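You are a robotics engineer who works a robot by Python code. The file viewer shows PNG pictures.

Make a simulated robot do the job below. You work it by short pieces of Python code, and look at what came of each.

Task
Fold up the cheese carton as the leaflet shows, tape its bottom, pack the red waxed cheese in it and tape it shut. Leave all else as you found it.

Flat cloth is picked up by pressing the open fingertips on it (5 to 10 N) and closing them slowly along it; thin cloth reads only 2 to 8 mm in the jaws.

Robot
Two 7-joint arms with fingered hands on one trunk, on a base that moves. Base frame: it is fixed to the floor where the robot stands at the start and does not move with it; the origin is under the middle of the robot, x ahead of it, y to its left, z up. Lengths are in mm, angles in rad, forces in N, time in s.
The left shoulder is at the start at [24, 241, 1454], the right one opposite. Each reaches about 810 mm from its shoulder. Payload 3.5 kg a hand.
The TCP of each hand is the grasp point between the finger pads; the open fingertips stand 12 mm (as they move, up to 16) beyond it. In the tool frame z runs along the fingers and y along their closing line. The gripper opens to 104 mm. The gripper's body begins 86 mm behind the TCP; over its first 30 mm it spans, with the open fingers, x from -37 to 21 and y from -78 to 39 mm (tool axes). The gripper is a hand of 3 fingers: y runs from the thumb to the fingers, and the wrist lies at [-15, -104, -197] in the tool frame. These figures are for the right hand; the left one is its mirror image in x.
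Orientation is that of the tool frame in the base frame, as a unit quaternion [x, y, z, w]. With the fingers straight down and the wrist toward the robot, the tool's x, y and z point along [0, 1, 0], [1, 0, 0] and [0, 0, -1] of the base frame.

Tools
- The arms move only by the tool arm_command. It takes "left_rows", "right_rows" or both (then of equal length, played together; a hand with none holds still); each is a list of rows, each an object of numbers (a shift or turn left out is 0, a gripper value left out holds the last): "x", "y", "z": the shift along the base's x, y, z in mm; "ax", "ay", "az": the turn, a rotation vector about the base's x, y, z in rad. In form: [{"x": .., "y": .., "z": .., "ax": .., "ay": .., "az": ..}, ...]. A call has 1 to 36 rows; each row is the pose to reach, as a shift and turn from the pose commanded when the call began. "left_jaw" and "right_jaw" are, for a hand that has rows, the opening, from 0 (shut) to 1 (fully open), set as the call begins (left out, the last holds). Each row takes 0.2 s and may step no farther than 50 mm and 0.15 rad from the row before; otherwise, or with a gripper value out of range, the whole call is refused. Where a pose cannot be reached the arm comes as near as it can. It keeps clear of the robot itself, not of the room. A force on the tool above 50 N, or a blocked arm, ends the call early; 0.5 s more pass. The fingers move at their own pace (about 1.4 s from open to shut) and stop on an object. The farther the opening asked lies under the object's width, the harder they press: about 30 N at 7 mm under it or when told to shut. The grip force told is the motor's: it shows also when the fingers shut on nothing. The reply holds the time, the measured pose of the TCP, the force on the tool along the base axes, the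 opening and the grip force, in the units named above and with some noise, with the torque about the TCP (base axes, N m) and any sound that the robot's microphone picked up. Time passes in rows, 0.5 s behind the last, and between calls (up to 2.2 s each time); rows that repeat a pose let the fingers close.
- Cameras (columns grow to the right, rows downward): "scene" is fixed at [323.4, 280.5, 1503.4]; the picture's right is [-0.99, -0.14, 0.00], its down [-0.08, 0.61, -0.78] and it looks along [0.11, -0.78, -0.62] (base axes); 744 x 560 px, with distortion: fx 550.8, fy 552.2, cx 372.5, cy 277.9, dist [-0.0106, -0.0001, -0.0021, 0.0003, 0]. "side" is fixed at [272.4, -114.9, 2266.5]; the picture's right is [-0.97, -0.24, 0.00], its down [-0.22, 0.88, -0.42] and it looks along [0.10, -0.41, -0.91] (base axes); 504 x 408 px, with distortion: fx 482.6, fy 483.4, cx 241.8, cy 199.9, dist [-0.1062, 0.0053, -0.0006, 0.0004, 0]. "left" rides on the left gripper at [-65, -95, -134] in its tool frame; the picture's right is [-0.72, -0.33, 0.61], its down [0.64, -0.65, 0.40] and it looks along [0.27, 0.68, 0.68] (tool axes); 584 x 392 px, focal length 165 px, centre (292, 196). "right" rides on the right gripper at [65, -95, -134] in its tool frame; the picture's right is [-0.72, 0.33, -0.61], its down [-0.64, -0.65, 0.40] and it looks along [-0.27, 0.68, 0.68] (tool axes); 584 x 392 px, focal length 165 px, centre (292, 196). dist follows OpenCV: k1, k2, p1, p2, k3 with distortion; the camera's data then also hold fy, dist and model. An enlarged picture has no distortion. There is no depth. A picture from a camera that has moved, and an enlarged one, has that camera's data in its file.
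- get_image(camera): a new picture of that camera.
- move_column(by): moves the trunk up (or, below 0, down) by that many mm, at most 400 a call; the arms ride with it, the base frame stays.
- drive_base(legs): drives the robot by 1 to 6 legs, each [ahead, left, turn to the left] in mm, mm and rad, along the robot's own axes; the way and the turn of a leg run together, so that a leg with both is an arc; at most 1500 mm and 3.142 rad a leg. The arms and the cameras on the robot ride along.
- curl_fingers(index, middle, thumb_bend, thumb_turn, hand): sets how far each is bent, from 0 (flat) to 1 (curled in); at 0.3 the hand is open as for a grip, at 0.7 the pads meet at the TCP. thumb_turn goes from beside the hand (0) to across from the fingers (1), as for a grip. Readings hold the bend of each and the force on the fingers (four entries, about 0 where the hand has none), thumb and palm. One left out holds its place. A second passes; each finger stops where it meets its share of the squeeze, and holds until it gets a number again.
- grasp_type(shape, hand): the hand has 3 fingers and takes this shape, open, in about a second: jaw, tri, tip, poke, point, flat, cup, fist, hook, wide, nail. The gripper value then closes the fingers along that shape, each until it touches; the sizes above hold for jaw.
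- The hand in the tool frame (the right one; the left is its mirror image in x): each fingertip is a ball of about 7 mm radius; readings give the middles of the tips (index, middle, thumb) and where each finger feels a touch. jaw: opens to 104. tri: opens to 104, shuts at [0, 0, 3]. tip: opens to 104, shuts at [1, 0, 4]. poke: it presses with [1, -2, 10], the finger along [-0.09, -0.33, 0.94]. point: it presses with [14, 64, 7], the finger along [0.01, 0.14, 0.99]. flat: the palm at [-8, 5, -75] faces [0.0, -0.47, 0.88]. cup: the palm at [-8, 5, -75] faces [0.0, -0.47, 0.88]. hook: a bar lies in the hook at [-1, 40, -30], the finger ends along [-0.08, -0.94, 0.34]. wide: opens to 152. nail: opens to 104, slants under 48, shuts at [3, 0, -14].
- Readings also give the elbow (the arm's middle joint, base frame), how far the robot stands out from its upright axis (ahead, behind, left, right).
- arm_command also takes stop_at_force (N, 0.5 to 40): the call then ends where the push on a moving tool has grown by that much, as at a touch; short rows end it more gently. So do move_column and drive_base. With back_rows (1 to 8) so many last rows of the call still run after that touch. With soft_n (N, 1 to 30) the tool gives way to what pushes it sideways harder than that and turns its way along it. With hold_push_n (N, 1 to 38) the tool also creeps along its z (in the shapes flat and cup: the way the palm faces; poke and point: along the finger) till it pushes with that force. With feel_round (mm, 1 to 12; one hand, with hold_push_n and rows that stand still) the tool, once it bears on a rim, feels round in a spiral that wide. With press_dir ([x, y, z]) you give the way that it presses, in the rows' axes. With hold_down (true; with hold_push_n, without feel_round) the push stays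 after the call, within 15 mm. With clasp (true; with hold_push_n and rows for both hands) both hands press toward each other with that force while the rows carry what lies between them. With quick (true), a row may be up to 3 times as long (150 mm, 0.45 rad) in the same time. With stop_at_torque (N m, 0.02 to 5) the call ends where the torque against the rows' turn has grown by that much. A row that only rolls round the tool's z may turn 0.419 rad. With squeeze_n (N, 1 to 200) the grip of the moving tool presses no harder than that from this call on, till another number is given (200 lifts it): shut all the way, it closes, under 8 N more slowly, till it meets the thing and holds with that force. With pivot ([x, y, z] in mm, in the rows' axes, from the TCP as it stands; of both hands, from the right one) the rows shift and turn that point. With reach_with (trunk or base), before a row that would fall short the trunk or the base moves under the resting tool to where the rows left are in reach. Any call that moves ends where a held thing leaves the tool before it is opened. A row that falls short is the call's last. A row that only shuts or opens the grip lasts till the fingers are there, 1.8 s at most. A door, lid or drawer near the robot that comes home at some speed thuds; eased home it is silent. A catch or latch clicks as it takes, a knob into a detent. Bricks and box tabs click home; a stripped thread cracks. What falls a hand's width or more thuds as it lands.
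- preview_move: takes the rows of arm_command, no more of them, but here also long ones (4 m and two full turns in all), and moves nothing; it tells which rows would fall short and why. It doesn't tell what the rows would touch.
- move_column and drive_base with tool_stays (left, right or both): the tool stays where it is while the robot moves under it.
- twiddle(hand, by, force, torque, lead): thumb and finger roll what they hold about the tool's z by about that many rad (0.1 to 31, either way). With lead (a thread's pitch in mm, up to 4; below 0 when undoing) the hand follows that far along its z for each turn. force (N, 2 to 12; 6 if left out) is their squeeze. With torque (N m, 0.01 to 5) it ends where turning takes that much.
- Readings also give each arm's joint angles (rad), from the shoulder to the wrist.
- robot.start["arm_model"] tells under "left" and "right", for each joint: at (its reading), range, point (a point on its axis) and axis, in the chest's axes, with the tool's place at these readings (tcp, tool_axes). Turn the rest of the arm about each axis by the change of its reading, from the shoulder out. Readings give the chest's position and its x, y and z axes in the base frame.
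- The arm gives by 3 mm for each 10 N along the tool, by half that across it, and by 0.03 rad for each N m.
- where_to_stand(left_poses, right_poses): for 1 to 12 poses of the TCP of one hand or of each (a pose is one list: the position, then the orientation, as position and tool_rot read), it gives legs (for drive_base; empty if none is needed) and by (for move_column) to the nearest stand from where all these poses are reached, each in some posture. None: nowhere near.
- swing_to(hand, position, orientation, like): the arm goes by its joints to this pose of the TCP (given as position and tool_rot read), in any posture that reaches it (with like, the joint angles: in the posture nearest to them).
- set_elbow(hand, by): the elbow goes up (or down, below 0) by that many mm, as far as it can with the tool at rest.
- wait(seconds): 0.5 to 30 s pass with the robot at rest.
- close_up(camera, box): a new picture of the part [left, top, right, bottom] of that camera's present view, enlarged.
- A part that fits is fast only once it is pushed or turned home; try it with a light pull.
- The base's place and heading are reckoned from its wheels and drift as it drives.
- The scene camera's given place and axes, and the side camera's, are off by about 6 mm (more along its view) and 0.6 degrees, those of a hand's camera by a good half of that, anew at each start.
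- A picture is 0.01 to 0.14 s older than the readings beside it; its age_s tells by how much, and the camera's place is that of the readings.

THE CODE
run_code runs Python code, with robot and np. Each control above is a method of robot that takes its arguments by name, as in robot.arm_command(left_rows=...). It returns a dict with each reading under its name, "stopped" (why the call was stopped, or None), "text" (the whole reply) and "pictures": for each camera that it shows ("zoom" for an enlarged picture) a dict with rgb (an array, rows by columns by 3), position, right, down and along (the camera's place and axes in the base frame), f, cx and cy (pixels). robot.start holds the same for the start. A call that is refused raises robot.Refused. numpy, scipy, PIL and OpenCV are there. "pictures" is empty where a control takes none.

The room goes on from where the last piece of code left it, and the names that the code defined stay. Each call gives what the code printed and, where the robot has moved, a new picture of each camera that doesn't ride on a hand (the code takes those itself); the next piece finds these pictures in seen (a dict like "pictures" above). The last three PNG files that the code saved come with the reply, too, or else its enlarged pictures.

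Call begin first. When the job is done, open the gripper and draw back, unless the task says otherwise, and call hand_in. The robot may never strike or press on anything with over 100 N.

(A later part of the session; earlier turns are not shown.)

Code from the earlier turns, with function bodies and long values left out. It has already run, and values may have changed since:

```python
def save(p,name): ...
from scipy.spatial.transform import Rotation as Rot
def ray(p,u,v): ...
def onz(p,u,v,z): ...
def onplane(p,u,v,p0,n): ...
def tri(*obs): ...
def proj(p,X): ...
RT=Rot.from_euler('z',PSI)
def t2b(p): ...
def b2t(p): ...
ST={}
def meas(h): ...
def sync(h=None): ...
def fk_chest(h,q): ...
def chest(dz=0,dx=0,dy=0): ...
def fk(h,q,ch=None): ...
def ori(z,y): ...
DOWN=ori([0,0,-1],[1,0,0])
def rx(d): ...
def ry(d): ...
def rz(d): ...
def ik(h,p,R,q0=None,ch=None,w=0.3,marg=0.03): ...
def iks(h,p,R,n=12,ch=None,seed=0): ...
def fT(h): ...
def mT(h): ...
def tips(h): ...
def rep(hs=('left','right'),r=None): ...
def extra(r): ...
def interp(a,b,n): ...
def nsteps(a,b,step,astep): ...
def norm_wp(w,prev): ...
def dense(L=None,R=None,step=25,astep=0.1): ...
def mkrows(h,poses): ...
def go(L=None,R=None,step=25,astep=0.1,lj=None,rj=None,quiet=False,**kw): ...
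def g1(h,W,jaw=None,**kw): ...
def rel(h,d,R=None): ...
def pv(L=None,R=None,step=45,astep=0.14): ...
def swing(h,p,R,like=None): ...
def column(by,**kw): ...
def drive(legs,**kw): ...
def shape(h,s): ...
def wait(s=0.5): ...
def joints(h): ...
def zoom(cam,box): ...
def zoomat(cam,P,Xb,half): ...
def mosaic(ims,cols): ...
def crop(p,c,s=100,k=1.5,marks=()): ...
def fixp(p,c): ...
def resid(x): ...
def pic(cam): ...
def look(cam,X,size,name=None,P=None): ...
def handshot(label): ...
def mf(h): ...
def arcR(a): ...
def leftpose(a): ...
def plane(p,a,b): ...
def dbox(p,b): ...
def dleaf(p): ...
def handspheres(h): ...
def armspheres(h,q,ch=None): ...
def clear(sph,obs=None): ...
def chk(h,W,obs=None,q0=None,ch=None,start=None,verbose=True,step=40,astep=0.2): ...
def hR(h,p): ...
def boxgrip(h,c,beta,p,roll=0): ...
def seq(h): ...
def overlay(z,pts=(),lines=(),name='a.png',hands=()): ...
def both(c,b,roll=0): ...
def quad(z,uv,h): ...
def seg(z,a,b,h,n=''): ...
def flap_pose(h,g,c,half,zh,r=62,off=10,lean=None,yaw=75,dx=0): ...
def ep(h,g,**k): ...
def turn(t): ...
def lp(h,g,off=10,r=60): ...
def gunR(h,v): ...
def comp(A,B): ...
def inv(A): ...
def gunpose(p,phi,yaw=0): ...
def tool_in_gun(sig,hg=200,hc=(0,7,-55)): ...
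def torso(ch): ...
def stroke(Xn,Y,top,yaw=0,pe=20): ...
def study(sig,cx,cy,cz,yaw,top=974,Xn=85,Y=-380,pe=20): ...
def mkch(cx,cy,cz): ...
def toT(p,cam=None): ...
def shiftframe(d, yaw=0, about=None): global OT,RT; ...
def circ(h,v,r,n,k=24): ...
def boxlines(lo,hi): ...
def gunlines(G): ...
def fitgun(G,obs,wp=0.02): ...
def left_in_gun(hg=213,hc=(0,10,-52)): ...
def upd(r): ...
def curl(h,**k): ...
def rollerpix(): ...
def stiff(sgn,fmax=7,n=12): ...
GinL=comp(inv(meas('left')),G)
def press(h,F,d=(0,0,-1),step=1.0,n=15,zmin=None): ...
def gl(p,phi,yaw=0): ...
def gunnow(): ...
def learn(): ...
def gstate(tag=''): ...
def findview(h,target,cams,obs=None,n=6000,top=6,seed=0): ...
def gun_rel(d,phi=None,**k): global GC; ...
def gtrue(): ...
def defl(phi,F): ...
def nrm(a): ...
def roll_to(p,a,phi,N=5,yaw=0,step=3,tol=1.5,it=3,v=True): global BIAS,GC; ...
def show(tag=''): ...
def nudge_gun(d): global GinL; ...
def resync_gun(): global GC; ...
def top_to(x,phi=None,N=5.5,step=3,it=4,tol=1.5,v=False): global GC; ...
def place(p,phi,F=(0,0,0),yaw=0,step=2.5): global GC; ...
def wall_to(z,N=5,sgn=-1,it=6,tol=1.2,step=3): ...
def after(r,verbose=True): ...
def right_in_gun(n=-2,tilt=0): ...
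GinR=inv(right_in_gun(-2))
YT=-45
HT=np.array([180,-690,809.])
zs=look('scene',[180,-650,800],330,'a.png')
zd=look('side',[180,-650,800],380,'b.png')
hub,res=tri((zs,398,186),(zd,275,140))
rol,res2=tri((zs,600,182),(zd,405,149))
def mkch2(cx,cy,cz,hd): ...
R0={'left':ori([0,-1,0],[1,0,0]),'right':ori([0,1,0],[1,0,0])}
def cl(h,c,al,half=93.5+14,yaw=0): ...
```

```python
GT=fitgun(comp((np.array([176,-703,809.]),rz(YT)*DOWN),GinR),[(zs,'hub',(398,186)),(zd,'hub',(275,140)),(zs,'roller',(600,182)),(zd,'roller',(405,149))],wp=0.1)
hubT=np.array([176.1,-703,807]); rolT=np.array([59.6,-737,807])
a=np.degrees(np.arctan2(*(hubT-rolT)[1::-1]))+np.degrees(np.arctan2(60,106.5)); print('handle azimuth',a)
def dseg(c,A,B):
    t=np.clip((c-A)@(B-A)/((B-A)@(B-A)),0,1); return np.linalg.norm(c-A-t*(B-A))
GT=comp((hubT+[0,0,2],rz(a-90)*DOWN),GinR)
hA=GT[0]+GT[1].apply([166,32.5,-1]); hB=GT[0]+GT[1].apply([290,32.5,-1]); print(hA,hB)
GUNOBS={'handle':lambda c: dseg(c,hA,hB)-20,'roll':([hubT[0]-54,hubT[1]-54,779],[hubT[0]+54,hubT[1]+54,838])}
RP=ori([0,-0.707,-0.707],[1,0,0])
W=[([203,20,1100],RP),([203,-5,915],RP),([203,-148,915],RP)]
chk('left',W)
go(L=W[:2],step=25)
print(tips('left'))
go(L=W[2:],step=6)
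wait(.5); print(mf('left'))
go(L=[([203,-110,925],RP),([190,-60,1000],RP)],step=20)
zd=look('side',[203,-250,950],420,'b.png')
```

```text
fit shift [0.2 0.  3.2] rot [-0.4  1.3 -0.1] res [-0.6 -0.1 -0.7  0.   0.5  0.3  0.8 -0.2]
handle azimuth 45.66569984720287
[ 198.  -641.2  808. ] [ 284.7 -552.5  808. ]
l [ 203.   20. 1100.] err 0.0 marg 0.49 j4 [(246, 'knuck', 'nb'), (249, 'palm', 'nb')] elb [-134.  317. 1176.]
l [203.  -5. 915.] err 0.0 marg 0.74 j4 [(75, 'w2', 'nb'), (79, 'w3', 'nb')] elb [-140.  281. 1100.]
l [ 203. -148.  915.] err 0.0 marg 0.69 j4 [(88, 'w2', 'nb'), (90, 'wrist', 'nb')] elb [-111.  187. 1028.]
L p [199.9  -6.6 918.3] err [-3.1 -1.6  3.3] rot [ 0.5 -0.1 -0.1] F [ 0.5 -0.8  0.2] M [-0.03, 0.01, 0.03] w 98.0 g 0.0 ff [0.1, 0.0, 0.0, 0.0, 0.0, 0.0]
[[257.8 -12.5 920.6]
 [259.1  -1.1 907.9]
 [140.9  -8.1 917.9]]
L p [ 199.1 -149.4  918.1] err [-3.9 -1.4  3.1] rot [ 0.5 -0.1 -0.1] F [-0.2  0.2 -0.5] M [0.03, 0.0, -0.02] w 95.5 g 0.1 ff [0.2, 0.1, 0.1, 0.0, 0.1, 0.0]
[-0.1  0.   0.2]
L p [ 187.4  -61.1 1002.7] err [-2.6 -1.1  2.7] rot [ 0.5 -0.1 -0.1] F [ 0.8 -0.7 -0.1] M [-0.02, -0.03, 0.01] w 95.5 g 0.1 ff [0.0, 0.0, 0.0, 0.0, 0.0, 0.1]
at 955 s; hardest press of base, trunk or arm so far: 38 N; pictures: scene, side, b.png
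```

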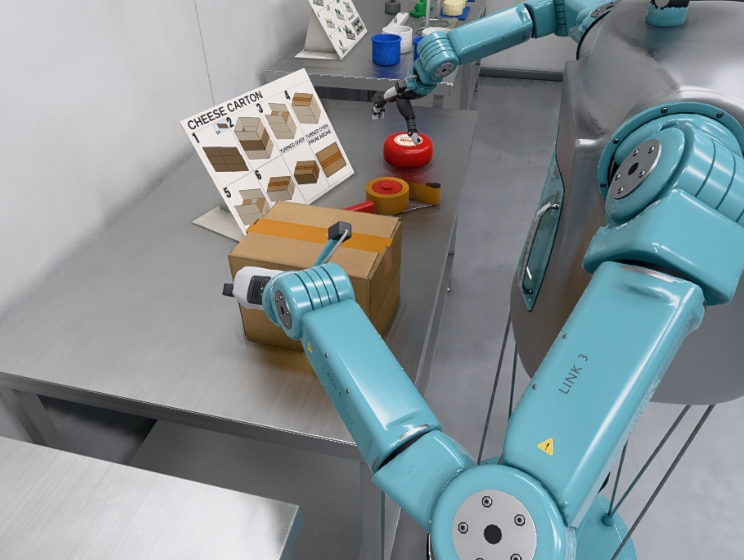

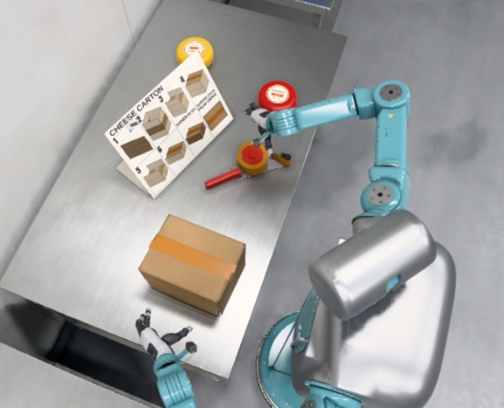

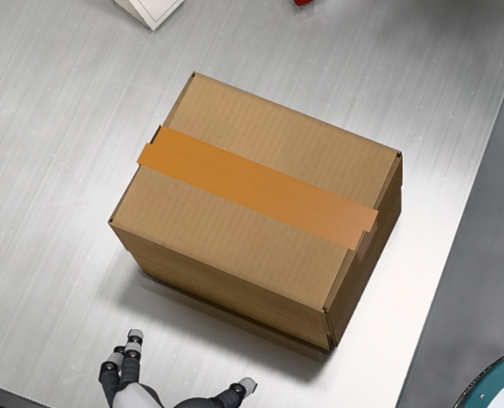

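```python
P=quad(zd,[(194,71),(403,153),(326,311),(108,223)],973)
BC=P.mean(0); print(BC)
hd=np.arctan2(chest()[1][1,0],chest()[1][0,0]); print('heading',hd,chest()[0])
go(L=[rel('left',[0,0,80])],R=[rel('right',[0,40,110])],step=25,quiet=True)
drive([[0,-55,-hd]])
column(-60)
shape('right','jaw')
joints('left'); joints('right')
A0=-30
for h in ['left','right']:
    s0=cl(h,[BC[0],BC[1],1020],A0,half=160); q,e=ik(h,*s0,np.array([0.2,0.4,-0.3,1.3,2.2,-0.8,-0.3])); print(h,q.round(2).tolist(),e,clear(armspheres(h,q),GUNOBS))
    chk(h,[s0],obs=GUNOBS)
```

```text
[[315.0, -357.0], [72.1, -345.1], [88.3, -163.2], [330.4, -172.0]] centre [ 201.4 -259.3  973. ]
 sides [(243.3, 177.2), (182.7, 84.9), (242.3, -2.1), (185.6, -94.7)]
[ 201.4 -259.3  973. ]
heading 0.011508780181568631 [-249.9 -194.5 1269.7]
chest [-250.4 -252.7 1268.3] [42.3, -434.0, -0.092]
chest [-236.5 -252.2 1209.6]
left [0.64, 0.88, -0.49, 2.23, 1.02, -1.06, 1.16] margin [1.79, 1.28, 2.07, 0.29, 1.84, 0.95, 1.84] elbow [ -97.1  214.9 1044.4]
right [0.89, 1.54, -0.71, 2.16, 0.96, -1.47, 1.45] margin [2.04, 1.02, 1.86, 0.35, 1.9, 0.54, 1.55] elbow [-180.  -794.9 1202.5]
left [0.22, 0.43, -0.06, 1.67, 2.28, -0.88, -0.48] 0.00020197771430169786 [(11, 'wrist', 'nb'), (14, 'fore', 'nb')]
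l [ 201.4  -99.3 1020. ] err 0.0 marg 0.71 j5 [(11, 'wrist', 'nb'), (16, 'fore', 'nb')] elb [-160.   90.  927.]
right [0.22, 0.45, -0.03, 1.65, 2.3, -0.91, -0.48] 0.00019943013205872364 [(60, 'wrist', 'roll'), (79, 'fore', 'roll')]
r [ 201.4 -419.3 1020. ] err 0.0 marg 0.86 j4 [(60, 'wrist', 'roll'), (87, 'wrist', 'handle')] elb [ -85. -744. 1098.]
at 962 s; hardest press of base, trunk or arm so far: 38 N; pictures: scene, side
```

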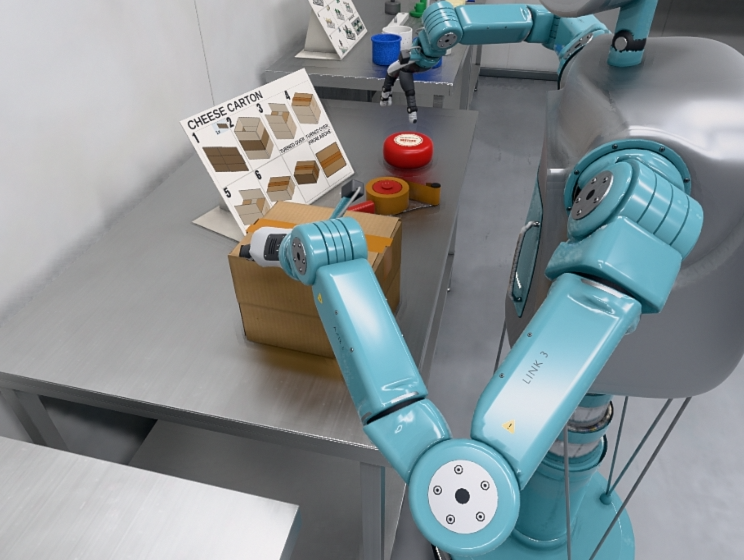

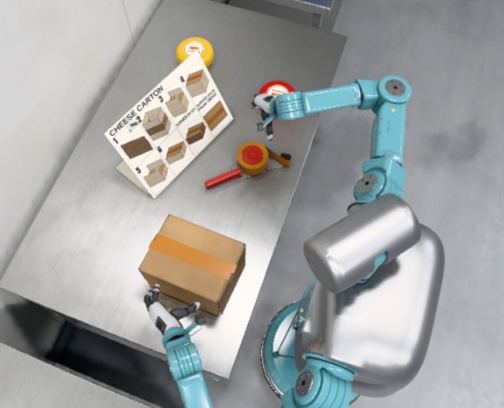

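```python
YW=-2.5
RPr=ori([0,0.707,-0.707],[1,0,0])
C0=np.array([BC[0],BC[1],922.])
WA={'left':[([200,-110,1040],RP),cl('left',C0+[0,0,80],0,half=135,yaw=YW),cl('left',C0+[0,0,30],-20,half=128,yaw=YW),cl('left',C0,A0,half=122,yaw=YW)],
    'right':[([200,-440,1040],RPr),cl('right',C0+[0,0,80],0,half=135,yaw=YW),cl('right',C0+[0,0,30],-20,half=128,yaw=YW),cl('right',C0,A0,half=122,yaw=YW)]}
TURN=[([201,-259,985],A0,YW),([201,-259,995],A0+60,0),([185,-255,985],A0+120,0),([165,-250,930],A0+150,0),([155,-250,890],A0+180,0),([155,-250,834],A0+180,0)]
for h in WA:
    q,_,_,_=chk(h,WA[h]+[cl(h,c,a,half=107,yaw=y) for c,a,y in TURN]+[cl(h,[155,-250,834],A0+180,half=125),cl(h,[155,-250,900],A0+150,half=135)],obs=GUNOBS); print(q.round(2).tolist())
```

```text
l [ 200. -110. 1040.] err 0.0 marg 0.33 j4 [(154, 'elbow', 'nb'), (154, 'fore', 'nb')] elb [ -89.  216. 1052.]
l [ 207.3 -124.4 1002. ] err 0.0 marg 0.71 j4 [(45, 'fore', 'nb'), (48, 'fore', 'nb')] elb [-160.  133.  947.]
l [ 207.  -131.4  952. ] err 0.0 marg 0.65 j2 [(9, 'wrist', 'nb'), (22, 'fore', 'nb')] elb [-156.   63.  919.]
l [ 206.8 -137.4  922. ] err 0.0 marg 0.57 j2 [(15, 'wrist', 'nb'), (33, 'fore', 'nb')] elb [-139.   39.  918.]
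l [ 205.7 -152.1  985. ] err 0.0 marg 0.59 j2 [(22, 'wrist', 'nb'), (38, 'fore', 'nb')] elb [-148.   45.  917.]
l [ 201. -152.  995.] err 0.0 marg 0.53 j4 [(39, 'wrist', 'nb'), (45, 'fore', 'nb')] elb [-146.  151.  961.]
l [ 185. -148.  985.] err 0.0 marg 0.57 j6 [(79, 'fore', 'nb'), (89, 'fore', 'nb')] elb [ -72.  159. 1002.]
l [ 165. -143.  930.] err 0.0 marg 0.36 j6 [(55, 'fore', 'nb'), (69, 'fore', 'nb')] elb [-60. 142. 997.]
l [ 155. -143.  890.] err 0.0 marg 0.15 j6 [(34, 'fore', 'nb'), (39, 'fore', 'nb')] elb [-34. 107. 995.]
l [ 155. -143.  834.] err 0.0 marg 0.15 j6 [(17, 'knuck', 'table'), (22, 'cam', 'table')] elb [-24.  84. 993.]
l [ 155. -125.  834.] err 0.0 marg 0.12 j6 [(6, 'wrist', 'nb'), (15, 'fore', 'nb')] elb [-24.  91. 996.]
l [ 155. -115.  900.] err 0.0 marg 0.36 j6 [(14, 'wrist', 'nb'), (19, 'fore', 'nb')] elb [-77. 153. 994.]
[0.61, 0.62, -0.49, 1.47, 1.77, -1.65, 2.26]
r [ 200. -440. 1040.] err 0.0 marg 0.37 j4 [(244, 'knuck', 'roll'), (254, 'knuck', 'handle')] elb [-117. -768. 1128.]
r [ 195.5 -394.2 1002. ] err 0.0 marg 0.60 j4 [(104, 'wrist', 'roll'), (125, 'fore', 'roll')] elb [-179. -687.  977.]
r [ 195.9 -387.2  952. ] err 0.0 marg 0.66 j5 [(36, 'wrist', 'roll'), (61, 'wrist', 'table')] elb [-184. -598.  924.]
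r [ 196.1 -381.2  922. ] err 0.0 marg 0.60 j5 [(16, 'wrist', 'table'), (17, 'wrist', 'roll')] elb [-169. -566.  917.]
r [ 196.3 -365.9  985. ] err 0.0 marg 0.66 j5 [(36, 'wrist', 'roll'), (47, 'wrist', 'table')] elb [-174. -580.  920.]
r [ 201. -366.  995.] err 0.0 marg 0.54 j4 [(74, 'wrist', 'roll'), (96, 'fore', 'table')] elb [-116. -736. 1056.]
r [ 185. -362.  985.] err 0.0 marg 0.72 j4 [(154, 'knuck', 'table'), (166, 'knuck', 'handle')] elb [ -59. -720. 1082.]
r [ 165. -357.  930.] err 0.0 marg 0.68 j6 [(102, 'knuck', 'table'), (138, 'palm', 'table')] elb [ -38. -690. 1062.]
r [ 155. -357.  890.] err 0.0 marg 0.39 j6 [(53, 'cam', 'handle'), (69, 'wrist', 'handle')] elb [ -13. -644. 1041.]
r [ 155. -357.  834.] err 0.0 marg 0.34 j6 [(15, 'wrist', 'handle'), (17, 'knuck', 'table')] elb [  -6. -612. 1023.]
r [ 155. -375.  834.] err 0.0 marg 0.31 j6 [(5, 'cam', 'handle'), (11, 'wrist', 'handle')] elb [  -7. -618. 1026.]
r [ 155. -385.  900.] err 0.0 marg 0.67 j6 [(29, 'cam', 'handle'), (35, 'knuck', 'table')] elb [ -53. -699. 1056.]
[0.88, 0.83, -1.03, 1.47, 2.11, -1.34, 2.15]
at 962 s; hardest press of base, trunk or arm so far: 38 N; pictures: none, as the robot has not moved
```

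```python
go(L=WA['left'][:2],R=WA['right'][:2],lj=0.6,rj=0.6,step=25)
joints('left'); joints('right')
go(L=WA['left'][2:],R=WA['right'][2:],step=12,astep=0.05,stop_at_force=8)
joints('left'); joints('right')
print(tips('left'),tips('right'))
zd=look('side',[203,-259,920],520,'b.png'); zs=look('scene',[180,-200,900],420,'a.png')
```

```text
L p [ 207.2 -123.8 1002.9] err [-0.1  0.6  0.9] rot [-0.1 -0.3 -0.4] F [-0.3 -0.1  0. ] M [0.02, -0.01, -0.02] w 62.6 g 0.0 ff [0.0, 0.0, 0.1, 0.0, 0.0, 0.0]
R p [ 194.9 -395.8  998.8] err [-0.6 -1.6 -3.2] rot [ 0.3  0.1 -0.1] F [-0.3 -0.1 -0.6] M [0.02, -0.01, 0.01] w 63.1 g 0.1 ff [0.0, 0.0, 0.0, 0.0, 0.0, 0.1]
left [0.24, 0.57, -0.21, 1.81, 1.92, -0.69, 0.32] margin [1.4, 0.97, 2.36, 0.7, 0.94, 1.31, 2.69] elbow [-158.5  144.7  952.5]
right [0.17, 0.77, -0.32, 1.92, 2.14, -0.42, 0.19] margin [1.32, 1.17, 2.24, 0.6, 0.72, 1.59, 2.81] elbow [-174.7 -694.   982.4]
L p [ 208.5 -137.4  922.2] err [ 1.8 -0.   0.2] rot [-0.1  0.   0. ] F [-0.1  0.3 -0.1] M [0.02, -0.01, 0.04] w 62.6 g 0.0 ff [0.0, 0.1, 0.0, 0.0, 0.1, 0.0]
R p [ 196.7 -380.8  920.8] err [ 0.6  0.4 -1.2] rot [ 0.1 -0.1  0.1] F [-0.6  1.  -0.9] M [-0.04, -0.0, -0.03] w 63.4 g 0.0 ff [0.0, 0.0, 0.0, 0.1, 0.0, 0.1]
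left [0.29, 0.19, -0.01, 1.29, 2.16, -1.14, -0.71] margin [1.44, 0.59, 2.56, 1.22, 0.7, 0.86, 2.29] elbow [-138.9   46.   917.8]
right [0.19, 0.26, -0.05, 1.4, 2.28, -1.02, -0.78] margin [1.34, 0.66, 2.52, 1.11, 0.58, 0.98, 2.22] elbow [-167.9 -568.8  918.6]
[[ 238.8 -142.6  946.8]
 [ 248.  -143.   931.9]
 [ 175.1 -138.8  902.4]] [[ 226.3 -377.8  945.3]
 [ 236.4 -378.3  931.7]
 [ 163.1 -375.8  901.6]]
at 972 s; hardest press of base, trunk or arm so far: 38 N; pictures: scene, side, b.png, a.png
```

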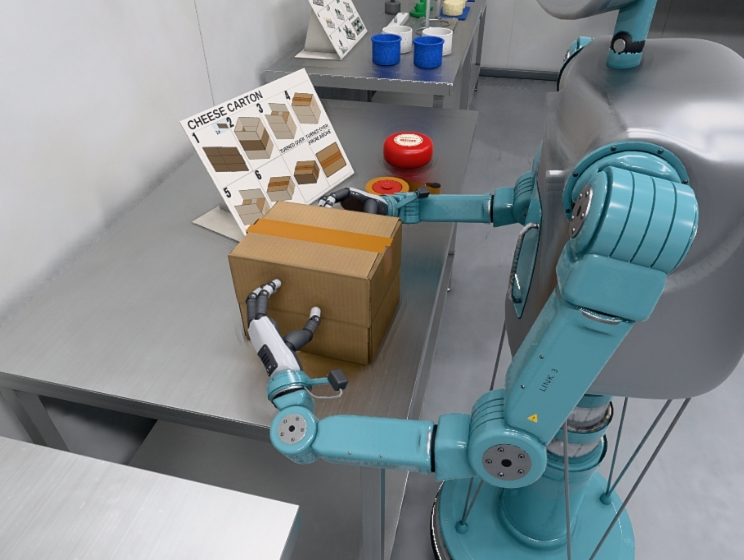

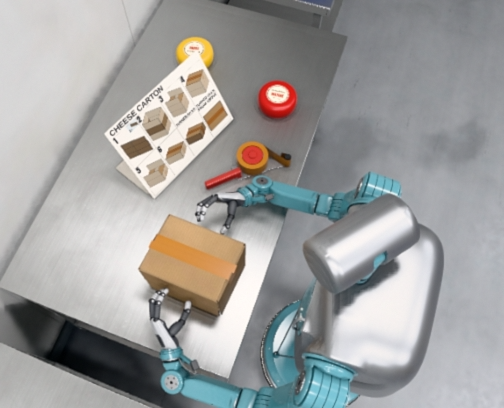

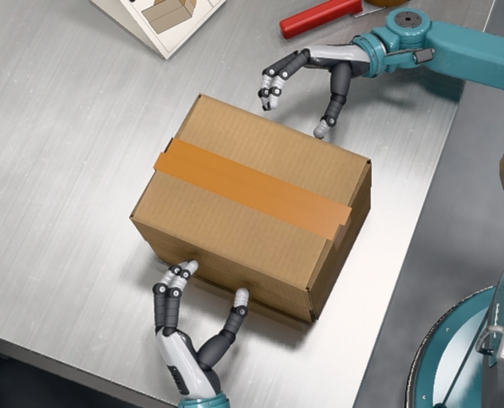

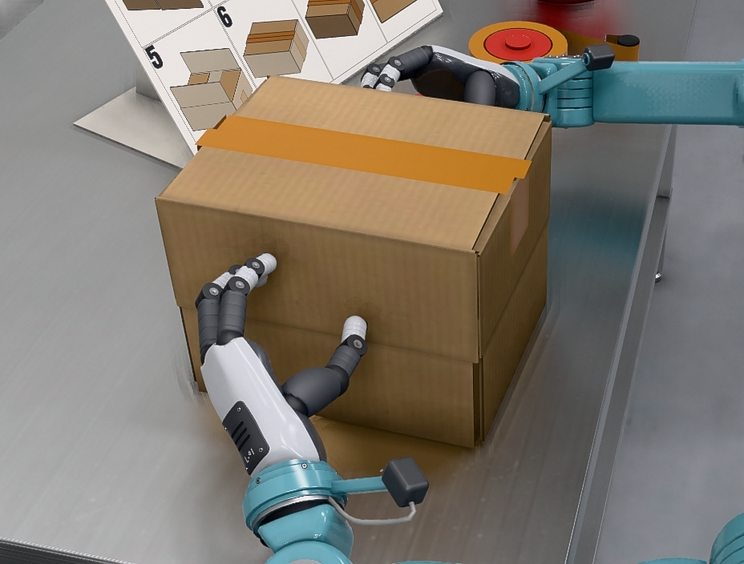

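```python
for hf in [112,108,105,103,101.5,100]:
    go(L=[cl('left',C0,A0,half=hf,yaw=YW)],R=[cl('right',C0,A0,half=hf,yaw=YW)],step=2.5,quiet=True); wait(.5)
    print(hf,mf('left'),mf('right'),ST['left_finger forces'],ST['right_finger forces'])
    if mf('left')[1]>2.5: break
def carry(T,c0,R0_,F=7,step=15,astep=0.07):
    # T: list of (centre, Rot) absolute for the box; rows about the pivot c0
    cur=(c0,R0_); rows=[]
    for nx in T:
        for p,R in interp(cur,nx,nsteps(cur,nx,step,astep)):
            d=RT.apply(p-c0); w=RT.apply((R*R0_.inv()).as_rotvec())
            rows.append(dict(zip(['x','y','z','ax','ay','az'],map(float,np.r_[d,w]))))
        cur=nx
    assert len(rows)<=36,len(rows)
    pvv=RT.apply(c0-meas('right')[0])
    r=after(robot.arm_command(left_rows=rows,right_rows=rows,pivot=pvv.tolist(),clasp=True,hold_push_n=F)); sync(); print('stopped',r['stopped']); rep()
    return r
def mid(): return (meas('left')[0]+meas('right')[0])/2
RB=rz(YW)
r=carry([(mid(),RB)]*6,mid(),RB,F=7); print(r['text'])
```

```text
112 [-0.3  0.1 -0.2] [-0.5  0.2  0.3] [0.1, 0.0, 0.0, 0.0, 0.1, 0.0] [0.1, 0.0, 0.0, 0.0, 0.0, 0.0]
108 [0.2 0.2 0. ] [-0.2 -0.   0.2] [0.0, 0.4, 0.0, 0.0, 0.0, 0.0] [0.0, 0.0, 0.0, 0.0, 0.0, 0.0]
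105 [0.  0.5 0. ] [-0.  -0.2  0.1] [0.1, 0.3, 0.1, 0.0, 0.1, 0.0] [0.1, 0.1, 0.1, 0.0, 0.0, 0.1]
103 [-0.1  3.8  0.2] [ 0.5 -3.4  0.4] [0.6, 1.4, 0.0, 0.1, 1.8, 0.0] [0.8, 1.7, 0.0, 0.0, 1.1, 0.1]
stopped None
L p [ 206.3 -154.1  921.7] err [0. 0. 0.] rot [0. 0. 0.] F [ 1.3  8.1 -1. ] M [0.01, 0.0, 0.08] w 62.3 g 0.0 ff [0.0, 5.1, 0.0, 0.0, 2.3, 0.0]
R p [ 197.1 -364.9  920.3] err [0. 0. 0.] rot [0. 0. 0.] F [-0.4 -7.4  0.4] M [0.0, 0.0, 0.0] w 63.4 g 0.1 ff [0.0, 4.3, 0.1, 0.0, 3.3, 0.1]
clock: 979.0
left_position: [534.6, -382.2, 921.7]
left_tool_rot: [0.634, 0.313, -0.394, 0.587]
left_force: [2.1, 7.9, -1.0]
left_mean force: [1.13, 6.98, -0.2]
left_moment: [0.01, 0.0, 0.08]
left_gripper_width: 62.3
left_gripper_force: 0.0
left_shape: jaw
left_bend: [0.46, 0.46, 0.46, 1.0]
left_finger forces: [0.0, 5.1, 0.0, 0.0, 2.3, 0.0]
left_fingertips: [[-6.1, 38.7, 3.9], [11.1, 38.4, 4.3], [0.5, -38.8, 2.8]]
left_touch: [-, [8.6, 38.0, 12.4], [-3.8, -44.1, 10.9]]
left_joint angles: [0.276, 0.199, -0.079, 1.312, 2.197, -1.079, -0.742]
left_elbow: [205.8, -149.7, 916.1]
right_position: [505.2, -591.1, 920.3]
right_tool_rot: [0.398, 0.585, 0.636, -0.308]
right_force: [-1.1, -7.3, 0.4]
right_mean force: [-1.17, -6.81, 1.05]
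right_moment: [0.0, 0.0, 0.0]
right_gripper_width: 63.4
right_gripper_force: 0.1
right_shape: jaw
right_bend: [0.46, 0.46, 0.45, 0.99]
right_finger forces: [0.0, 4.3, 0.1, 0.0, 3.3, 0.1]
right_fingertips: [[6.4, 37.7, 4.3], [-10.8, 38.8, 4.3], [0.3, -38.9, 3.5]]
right_touch: [-, [-8.1, 37.0, 11.4], [4.1, -43.6, 12.2]]
right_joint angles: [0.18, 0.23, -0.066, 1.417, 2.253, -0.991, -0.782]
right_elbow: [125.0, -751.7, 914.0]
left joints allow a turn about the tool's z of: [0.873, -3.316]
right joints allow a turn about the tool's z of: [3.665, -1.047]
trunk travel left (down, up): [-302.0, 452.0]
robot x, y, heading: [42.2, -434.3, -0.092]
stands out: [558.0, 240.0, 355.0, 365.0]
chest position: [87.2, -436.9, 1209.5]
chest axes: [[0.9877, -0.0936, -0.1254], [0.0944, 0.9955, 0.0], [0.1249, -0.0118, 0.9921]]
hardest press of base, trunk or arm so far: 38 N
at 979 s; hardest press of base, trunk or arm so far: 38 N; pictures: scene, side
```

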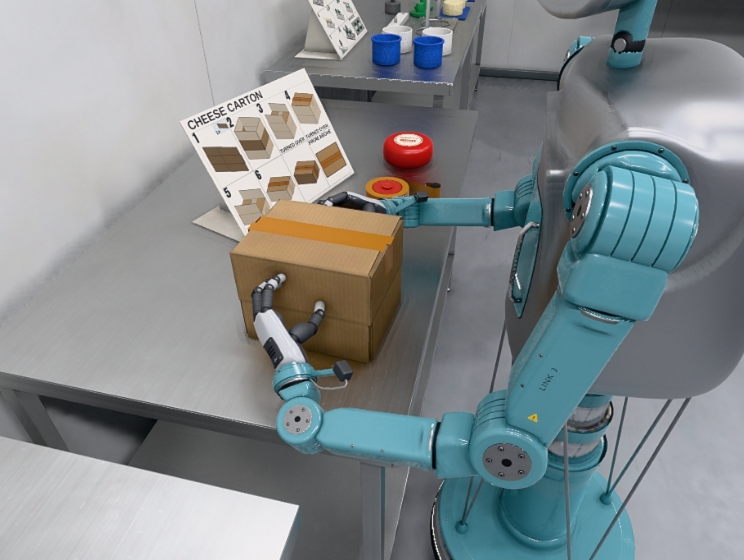

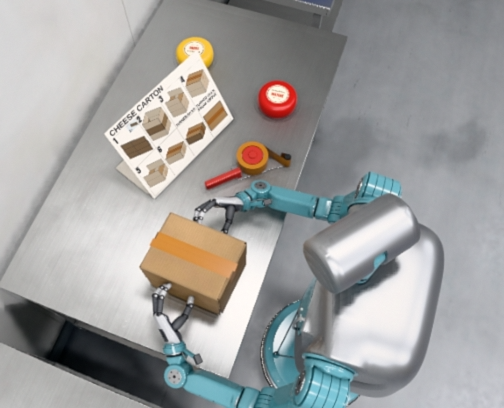

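```python
c0=mid()
r=carry([(c0+[0,0,70],RB)],c0,RB,F=8,step=10)
if not r['stopped']:
    c1=mid(); print(c1)
    r=carry([(np.array([198,-259,995.]),ry(60))],c1,RB,F=8,step=10,astep=0.06); RB=ry(60)
joints('left'); joints('right')
```

```text
stopped None
L p [ 207.6 -154.9  992.5] err [0. 0. 0.] rot [0. 0. 0.] F [-0.2  9.  -0.9] M [0.05, -0.03, -0.08] w 63.6 g 0.1 ff [0.1, 4.3, 0.0, 0.0, 5.2, 0.1]
R p [ 197.2 -365.2  990. ] err [0. 0. 0.] rot [0. 0. 0.] F [-0.7 -9.2 -0.5] M [-0.0, 0.01, -0.07] w 62.9 g 0.1 ff [0.0, 5.5, 0.1, 0.0, 4.1, 0.0]
[ 202.4 -260.   991.2]
stopped None
L p [ 198.2 -151.2  994. ] err [0. 0. 0.] rot [0. 0. 0.] F [ 0.1  7.6 -1.1] M [-0.01, -0.01, -0.01] w 61.1 g 0.8 ff [1.4, 2.4, 0.0, 0.0, 4.2, 0.0]
R p [ 196. -364.  996.] err [0. 0. 0.] rot [0. 0. 0.] F [-0.2 -8.   0.4] M [0.08, 0.02, 0.1] w 53.3 g 2.0 ff [2.7, 0.0, 0.1, 0.0, 5.2, 0.0]
left [0.42, 0.83, -0.54, 1.99, 1.46, -0.56, 1.39] margin [1.57, 1.23, 2.02, 0.52, 1.41, 1.45, 1.61] elbow [-126.4  198.7 1007.5]
right [0.58, 1.01, -0.8, 2.0, 1.64, -0.35, 1.33] margin [1.73, 1.41, 1.77, 0.52, 1.22, 1.65, 1.67] elbow [-121.2 -735.3 1053.1]
at 985 s; hardest press of base, trunk or arm so far: 38 N; pictures: scene, side
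```

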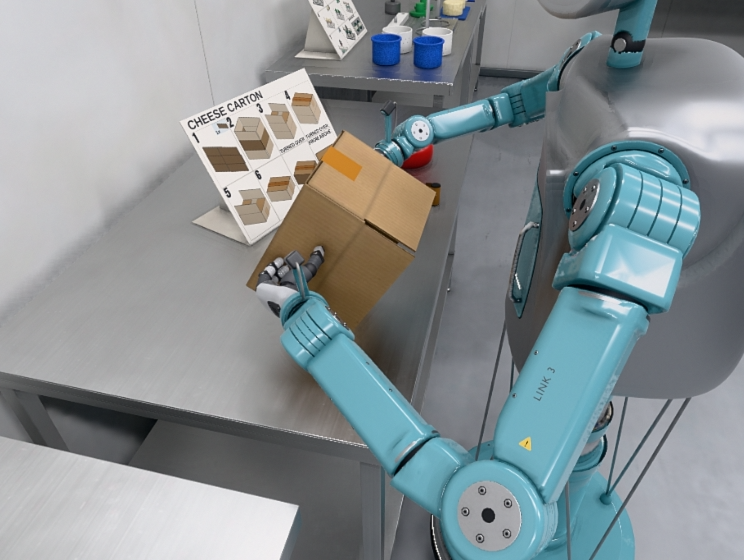

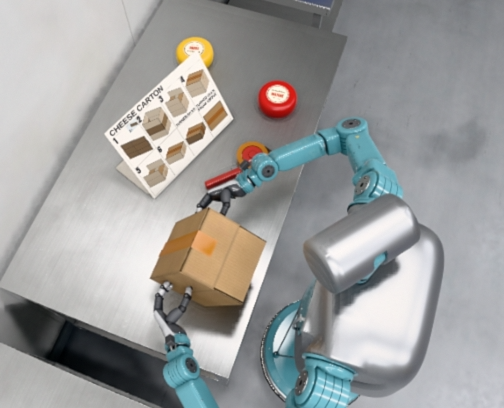

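```python
def boxlines(c,R,top=52,H=100,F=93,hx=122,hy=93):
    L=[]
    for z in (top,top-H,top-H-F):
        L.append([c+R.apply([sx*hx,sy*hy,z]) for sx,sy in [(1,1),(1,-1),(-1,-1),(-1,1),(1,1)]])
    for sx in (1,-1):
        for sy in (1,-1): L.append([c+R.apply([sx*hx,sy*hy,z]) for z in (top,top-H-F)])
    return L
print(ST['left_fingertips'],ST['right_fingertips'])
c1=mid()
r=carry([(np.array([185,-257,985.]),ry(120))],c1,RB,F=8,step=10,astep=0.06); RB=ry(120)
joints('left'); joints('right')
print(ST['left_fingertips'],ST['right_fingertips'])
z=look('scene',mid(),480); overlay(z,lines=boxlines(mid(),RB),name='a.png')
z=look('side',mid(),480); overlay(z,lines=boxlines(mid(),RB),name='b.png')
```

```text
[[-6.1, 38.7, 3.9], [11.1, 38.5, 2.5], [2.1, -36.7, 3.6]] [[6.4, 33.8, 4.1], [-10.8, 36.6, 1.8], [0.1, -32.9, 3.2]]
stopped None
L p [ 187.4 -152.4  984.1] err [0. 0. 0.] rot [0. 0. 0.] F [-0.   8.5 -1.3] M [-0.05, 0.02, -0.01] w 61.6 g 0.5 ff [1.5, 2.4, 0.0, 0.1, 4.8, 0.0]
R p [ 186.8 -362.6  985.3] err [0. 0. 0.] rot [0. 0. 0.] F [ 0.  -8.5  0.6] M [0.14, 0.0, -0.09] w 59.9 g 0.8 ff [1.6, 0.5, 0.0, 0.1, 6.3, 0.0]
left [0.76, 0.78, -0.67, 1.79, 1.74, -1.24, 2.17] margin [1.92, 1.18, 1.9, 0.73, 1.13, 0.76, 0.83] elbow [ -63.9  189.9 1040.2]
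right [0.91, 0.92, -0.91, 1.79, 1.9, -1.09, 2.11] margin [2.06, 1.32, 1.66, 0.72, 0.97, 0.92, 0.89] elbow [ -58.5 -718.3 1078.7]
[[-6.1, 38.7, 3.9], [11.4, 37.6, 2.7], [0.6, -37.6, 3.7]] [[6.6, 36.7, 3.9], [-11.3, 38.3, 3.4], [0.5, -37.7, 3.5]]
at 989 s; hardest press of base, trunk or arm so far: 38 N; pictures: scene, side, a.png, b.png
```

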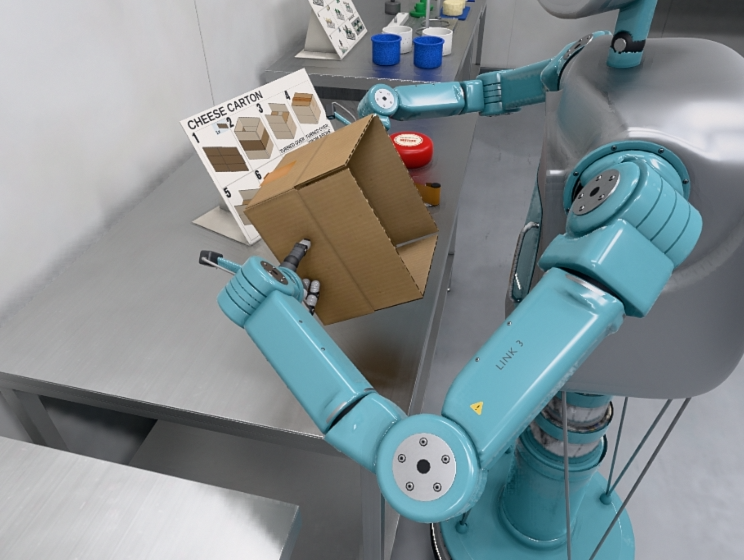

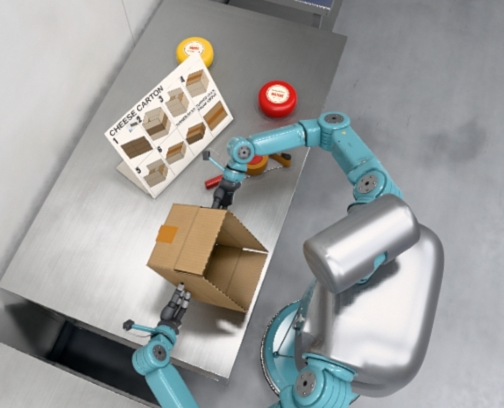

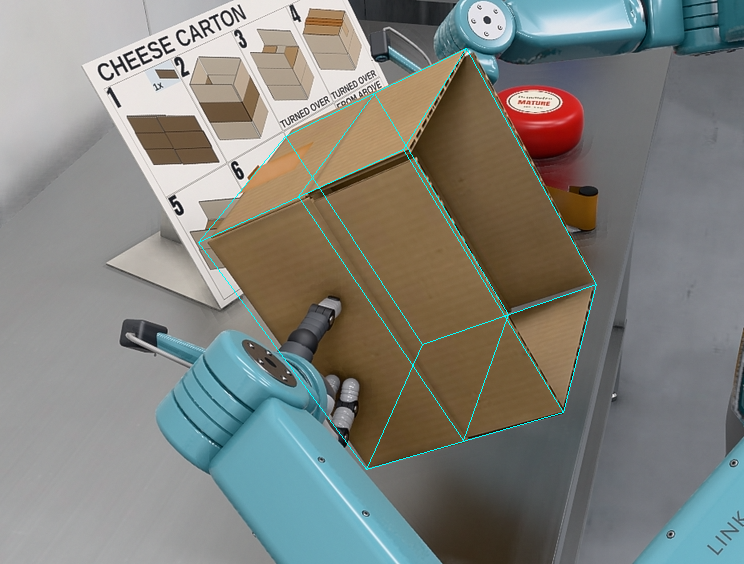

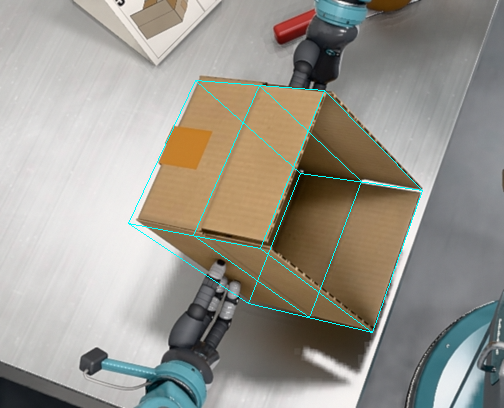

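```python
c1=mid()
r=carry([(np.array([165,-255,935.]),ry(150)),(np.array([150,-254,895.]),ry(175)),(np.array([148,-254,872.]),ry(180))],c1,RB,F=8,step=10,astep=0.06); RB=ry(180)
joints('left'); joints('right')
for h in ['left','right']: print(clear(armspheres(h,np.array(ST[h+'_joint angles'])),GUNOBS))
z=look('scene',mid(),480); overlay(z,lines=boxlines(mid(),RB),name='a.png')
z=look('side',mid(),560); overlay(z,lines=boxlines(mid(),RB),name='b.png')
```

```text
stopped None
L p [ 146.2 -148.8  871. ] err [0. 0. 0.] rot [0. 0. 0.] F [-0.8  7.6 -1.2] M [0.07, 0.04, -0.05] w 61.6 g 1.2 ff [1.9, 2.9, 0.0, 0.1, 3.3, 0.1]
R p [ 146.2 -359.1  872. ] err [0. 0. 0.] rot [0. 0. 0.] F [ 0.6 -8.9 -1. ] M [-0.02, -0.03, 0.03] w 60.7 g 0.3 ff [2.4, 1.7, 0.0, 0.0, 3.8, 0.1]
left [0.8, 0.54, -0.84, 1.13, 2.07, -1.7, 2.47] margin [1.95, 0.94, 1.72, 1.09, 0.79, 0.3, 0.53] elbow [ -33.9  124.3 1006.8]
right [0.9, 0.61, -1.07, 1.12, 2.24, -1.62, 2.41] margin [2.05, 1.01, 1.5, 1.09, 0.62, 0.39, 0.59] elbow [ -20.7 -644.9 1029.4]
[(34, 'fore', 'nb'), (35, 'fore', 'nb')]
[(41, 'cam', 'handle'), (54, 'wrist', 'handle')]
at 994 s; hardest press of base, trunk or arm so far: 38 N; pictures: scene, side, a.png, b.png
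```

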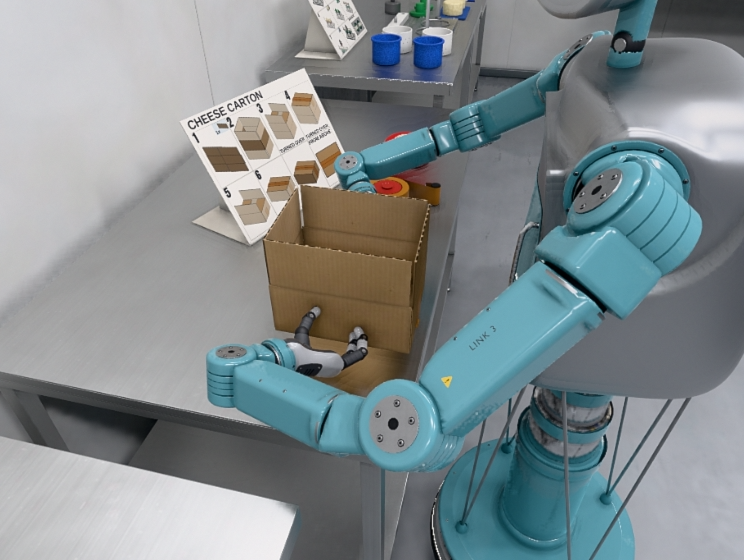

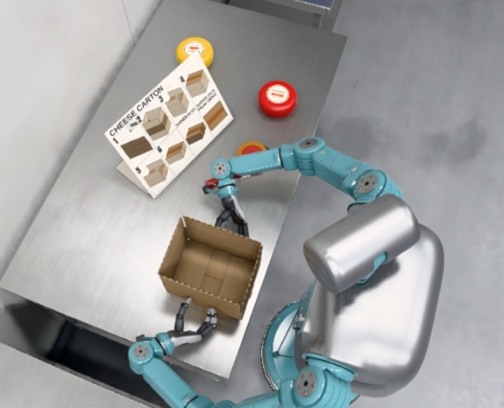

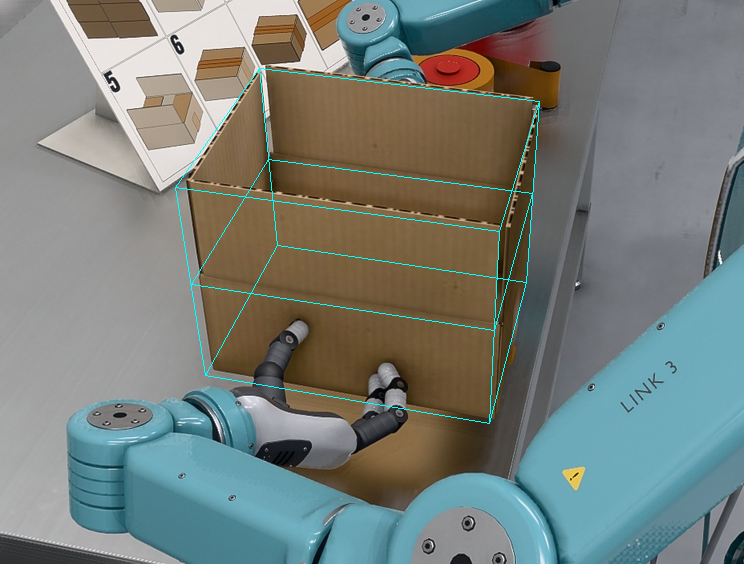

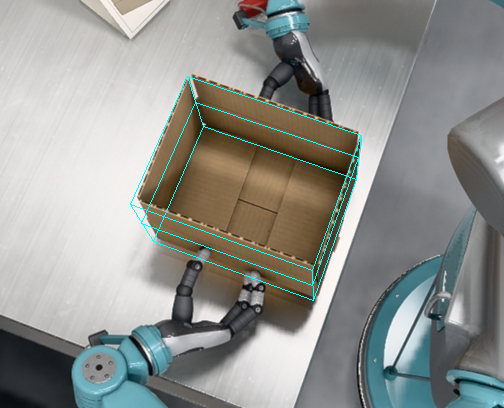

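```python
c1=mid()
r=carry([(c1+[2,0,-33],RB)],c1,RB,F=8,step=6)
for i in range(6):
    c1=mid(); r=carry([(c1+[0,0,-2.5],RB),(c1+[0,0,-2.5],RB),(c1+[0,0,-2.5],RB)],c1,RB,F=7,step=2.5)
    fz=mf('left')[2]+mf('right')[2]; print(mid(),fz)
    if fz>0.5: break
for h in ['left','right']: print(clear(armspheres(h,np.array(ST[h+'_joint angles'])),GUNOBS))
z=look('scene',mid(),480,'a.png')
```

```text
stopped None
L p [ 148.  -148.5  838.8] err [0. 0. 0.] rot [0. 0. 0.] F [-0.6  7.3 -0.3] M [0.03, 0.01, 0.0] w 61.6 g 1.0 ff [1.9, 2.5, 0.1, 0.1, 3.3, 0.0]
R p [ 149.5 -359.8  839.4] err [0. 0. 0.] rot [0. 0. 0.] F [ 0.8 -8.4  0.7] M [0.0, 0.0, -0.03] w 60.7 g 0.7 ff [2.4, 1.7, 0.0, 0.1, 3.8, 0.0]
stopped None
L p [ 148.  -149.3  835.8] err [0. 0. 0.] rot [0. 0. 0.] F [-0.7  6.7 -1.3] M [0.01, 0.01, -0.01] w 61.6 g 0.1 ff [1.7, 1.9, 0.0, 0.1, 3.3, 0.0]
R p [ 148.4 -359.2  835.5] err [0. 0. 0.] rot [0. 0. 0.] F [-0.5 -6.3  0.2] M [-0.05, -0.01, -0.02] w 60.7 g 0.1 ff [1.6, 2.2, 0.1, 0.1, 3.2, 0.0]
[ 148.2 -254.3  835.6] -0.5
stopped None
L p [ 147.7 -148.8  834.1] err [0. 0. 0.] rot [0. 0. 0.] F [ 0.2  8.4 -0.6] M [0.01, 0.05, -0.01] w 61.6 g 0.1 ff [1.8, 2.5, 0.0, 0.0, 3.5, 0.0]
R p [ 147.9 -360.   833.8] err [0. 0. 0.] rot [0. 0. 0.] F [ 0.5 -6.9  0.7] M [-0.04, 0.01, 0.03] w 60.7 g 0.8 ff [2.4, 1.6, 0.0, 0.0, 3.5, 0.0]
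[ 147.8 -254.4  834. ] -0.45
stopped None
L p [ 146.9 -149.9  831.8] err [0. 0. 0.] rot [0. 0. 0.] F [-0.4  8.1  2.2] M [0.01, 0.05, -0.04] w 61.6 g 0.0 ff [3.0, 1.5, 0.0, 0.0, 2.6, 0.0]
R p [ 148.3 -358.9  831.6] err [0. 0. 0.] rot [0. 0. 0.] F [-0.1 -6.6  2.5] M [-0.04, 0.06, -0.01] w 60.5 g 0.9 ff [2.5, 1.2, 0.0, 0.0, 2.9, 0.1]
[ 147.6 -254.4  831.7] 4.09
[(16, 'knuck', 'table'), (22, 'cam', 'table')]
[(15, 'wrist', 'handle'), (17, 'knuck', 'table')]
at 998 s; hardest press of base, trunk or arm so far: 38 N; pictures: scene, side, a.png
```

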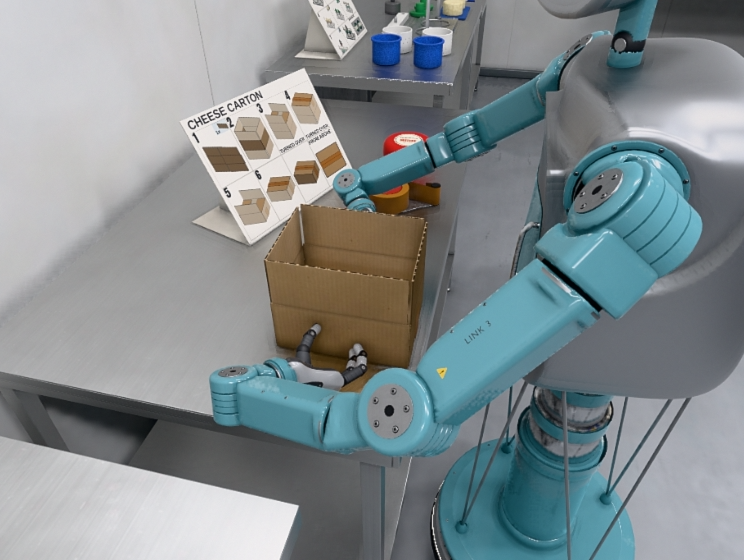

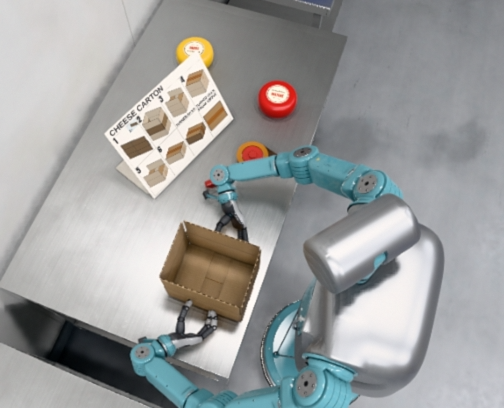

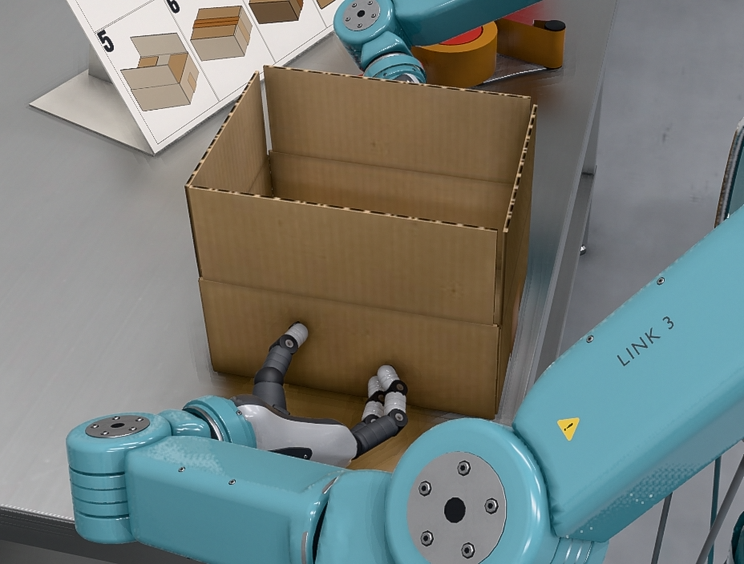

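```python
cb=np.array([148,-254.4,832])
WL={h:[cl(h,cb+[0,0,1],150,half=109),cl(h,cb+[0,0,8],150,half=118),cl(h,cb+[0,0,70],125,half=128),cl(h,cb+[0,0,150],75,half=145)] for h in ['left','right']}
WL['left'].append(([150,-70,1060],RP)); WL['right'].append(([150,-450,1060],RPr))
for h in WL: chk(h,WL[h],obs=GUNOBS)
go(L=WL['left'][:2],R=WL['right'][:2],step=3)
go(L=WL['left'][2:],R=WL['right'][2:],step=18,astep=0.08)
zd=look('side',[148,-254,880],420,'b.png'); zs=look('scene',[148,-254,880],380,'a.png')
```

```text
l [ 148.  -145.4  833. ] err 0.0 marg 0.27 j6 [(16, 'knuck', 'table'), (21, 'cam', 'table')] elb [ -24.  105. 1002.]
l [ 148.  -136.4  840. ] err 0.0 marg 0.26 j6 [(18, 'fore', 'nb'), (18, 'wrist', 'nb')] elb [ -26.  112. 1005.]
l [ 148.  -126.4  902. ] err 0.0 marg 0.49 j6 [(25, 'wrist', 'nb'), (26, 'fore', 'nb')] elb [ -64.  174. 1020.]
l [ 148.  -109.4  982. ] err 0.0 marg 0.50 j4 [(71, 'fore', 'nb'), (78, 'fore', 'nb')] elb [-131.  233. 1049.]
l [ 150.  -70. 1060.] err 0.0 marg 0.16 j4 [(139, 'fore', 'nb'), (145, 'fore', 'nb')] elb [-147.  272. 1121.]
r [ 148.  -363.4  833. ] err 0.0 marg 0.34 j6 [(14, 'wrist', 'handle'), (16, 'knuck', 'table')] elb [ -15. -620. 1018.]
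r [ 148.  -372.4  840. ] err 0.0 marg 0.33 j6 [(12, 'cam', 'handle'), (19, 'wrist', 'handle')] elb [ -17. -628. 1022.]
r [ 148.  -382.4  902. ] err 0.0 marg 0.60 j6 [(33, 'cam', 'handle'), (40, 'knuck', 'table')] elb [ -54. -695. 1049.]
r [ 148.  -399.4  982. ] err 0.0 marg 0.51 j4 [(89, 'knuck', 'table'), (126, 'palm', 'table')] elb [-122. -758. 1094.]
r [ 150. -450. 1060.] err 0.0 marg 0.18 j4 [(167, 'knuck', 'handle'), (170, 'knuck', 'table')] elb [-161. -788. 1174.]
L p [ 148.9 -139.5  839. ] err [ 0.9 -3.1 -1. ] rot [-0.4 -0.1 -0.4] F [-0.1  0.3  0.1] M [0.0, 0.0, 0.02] w 63.1 g 0.0 ff [0.0, 0.1, 0.1, 0.0, 0.1, 0.0]
R p [ 148.7 -368.9  841.2] err [0.7 3.5 1.2] rot [ 0.  -0.1  0.3] F [ 0.1  1.  -0.3] M [0.02, 0.02, 0.02] w 61.8 g 0.2 ff [0.0, 0.0, 0.0, 0.2, 0.0, 0.0]
L p [ 151.8  -73.7 1060. ] err [ 1.8 -3.7  0. ] rot [ 0.4  0.2 -0.1] F [ 0.1 -0.2  0.7] M [-0.02, -0.0, 0.03] w 63.1 g 0.1 ff [0.0, 0.0, 0.0, 0.0, 0.0, 0.0]
R p [ 151.5 -448.  1060.8] err [1.5 2.  0.8] rot [-0.4 -0.3 -0.1] F [-0.8  0.  -0.3] M [-0.02, -0.01, 0.01] w 61.8 g 0.0 ff [0.0, 0.1, 0.0, 0.0, 0.1, 0.0]
at 1007 s; hardest press of base, trunk or arm so far: 38 N; pictures: scene, side, b.png, a.png
```

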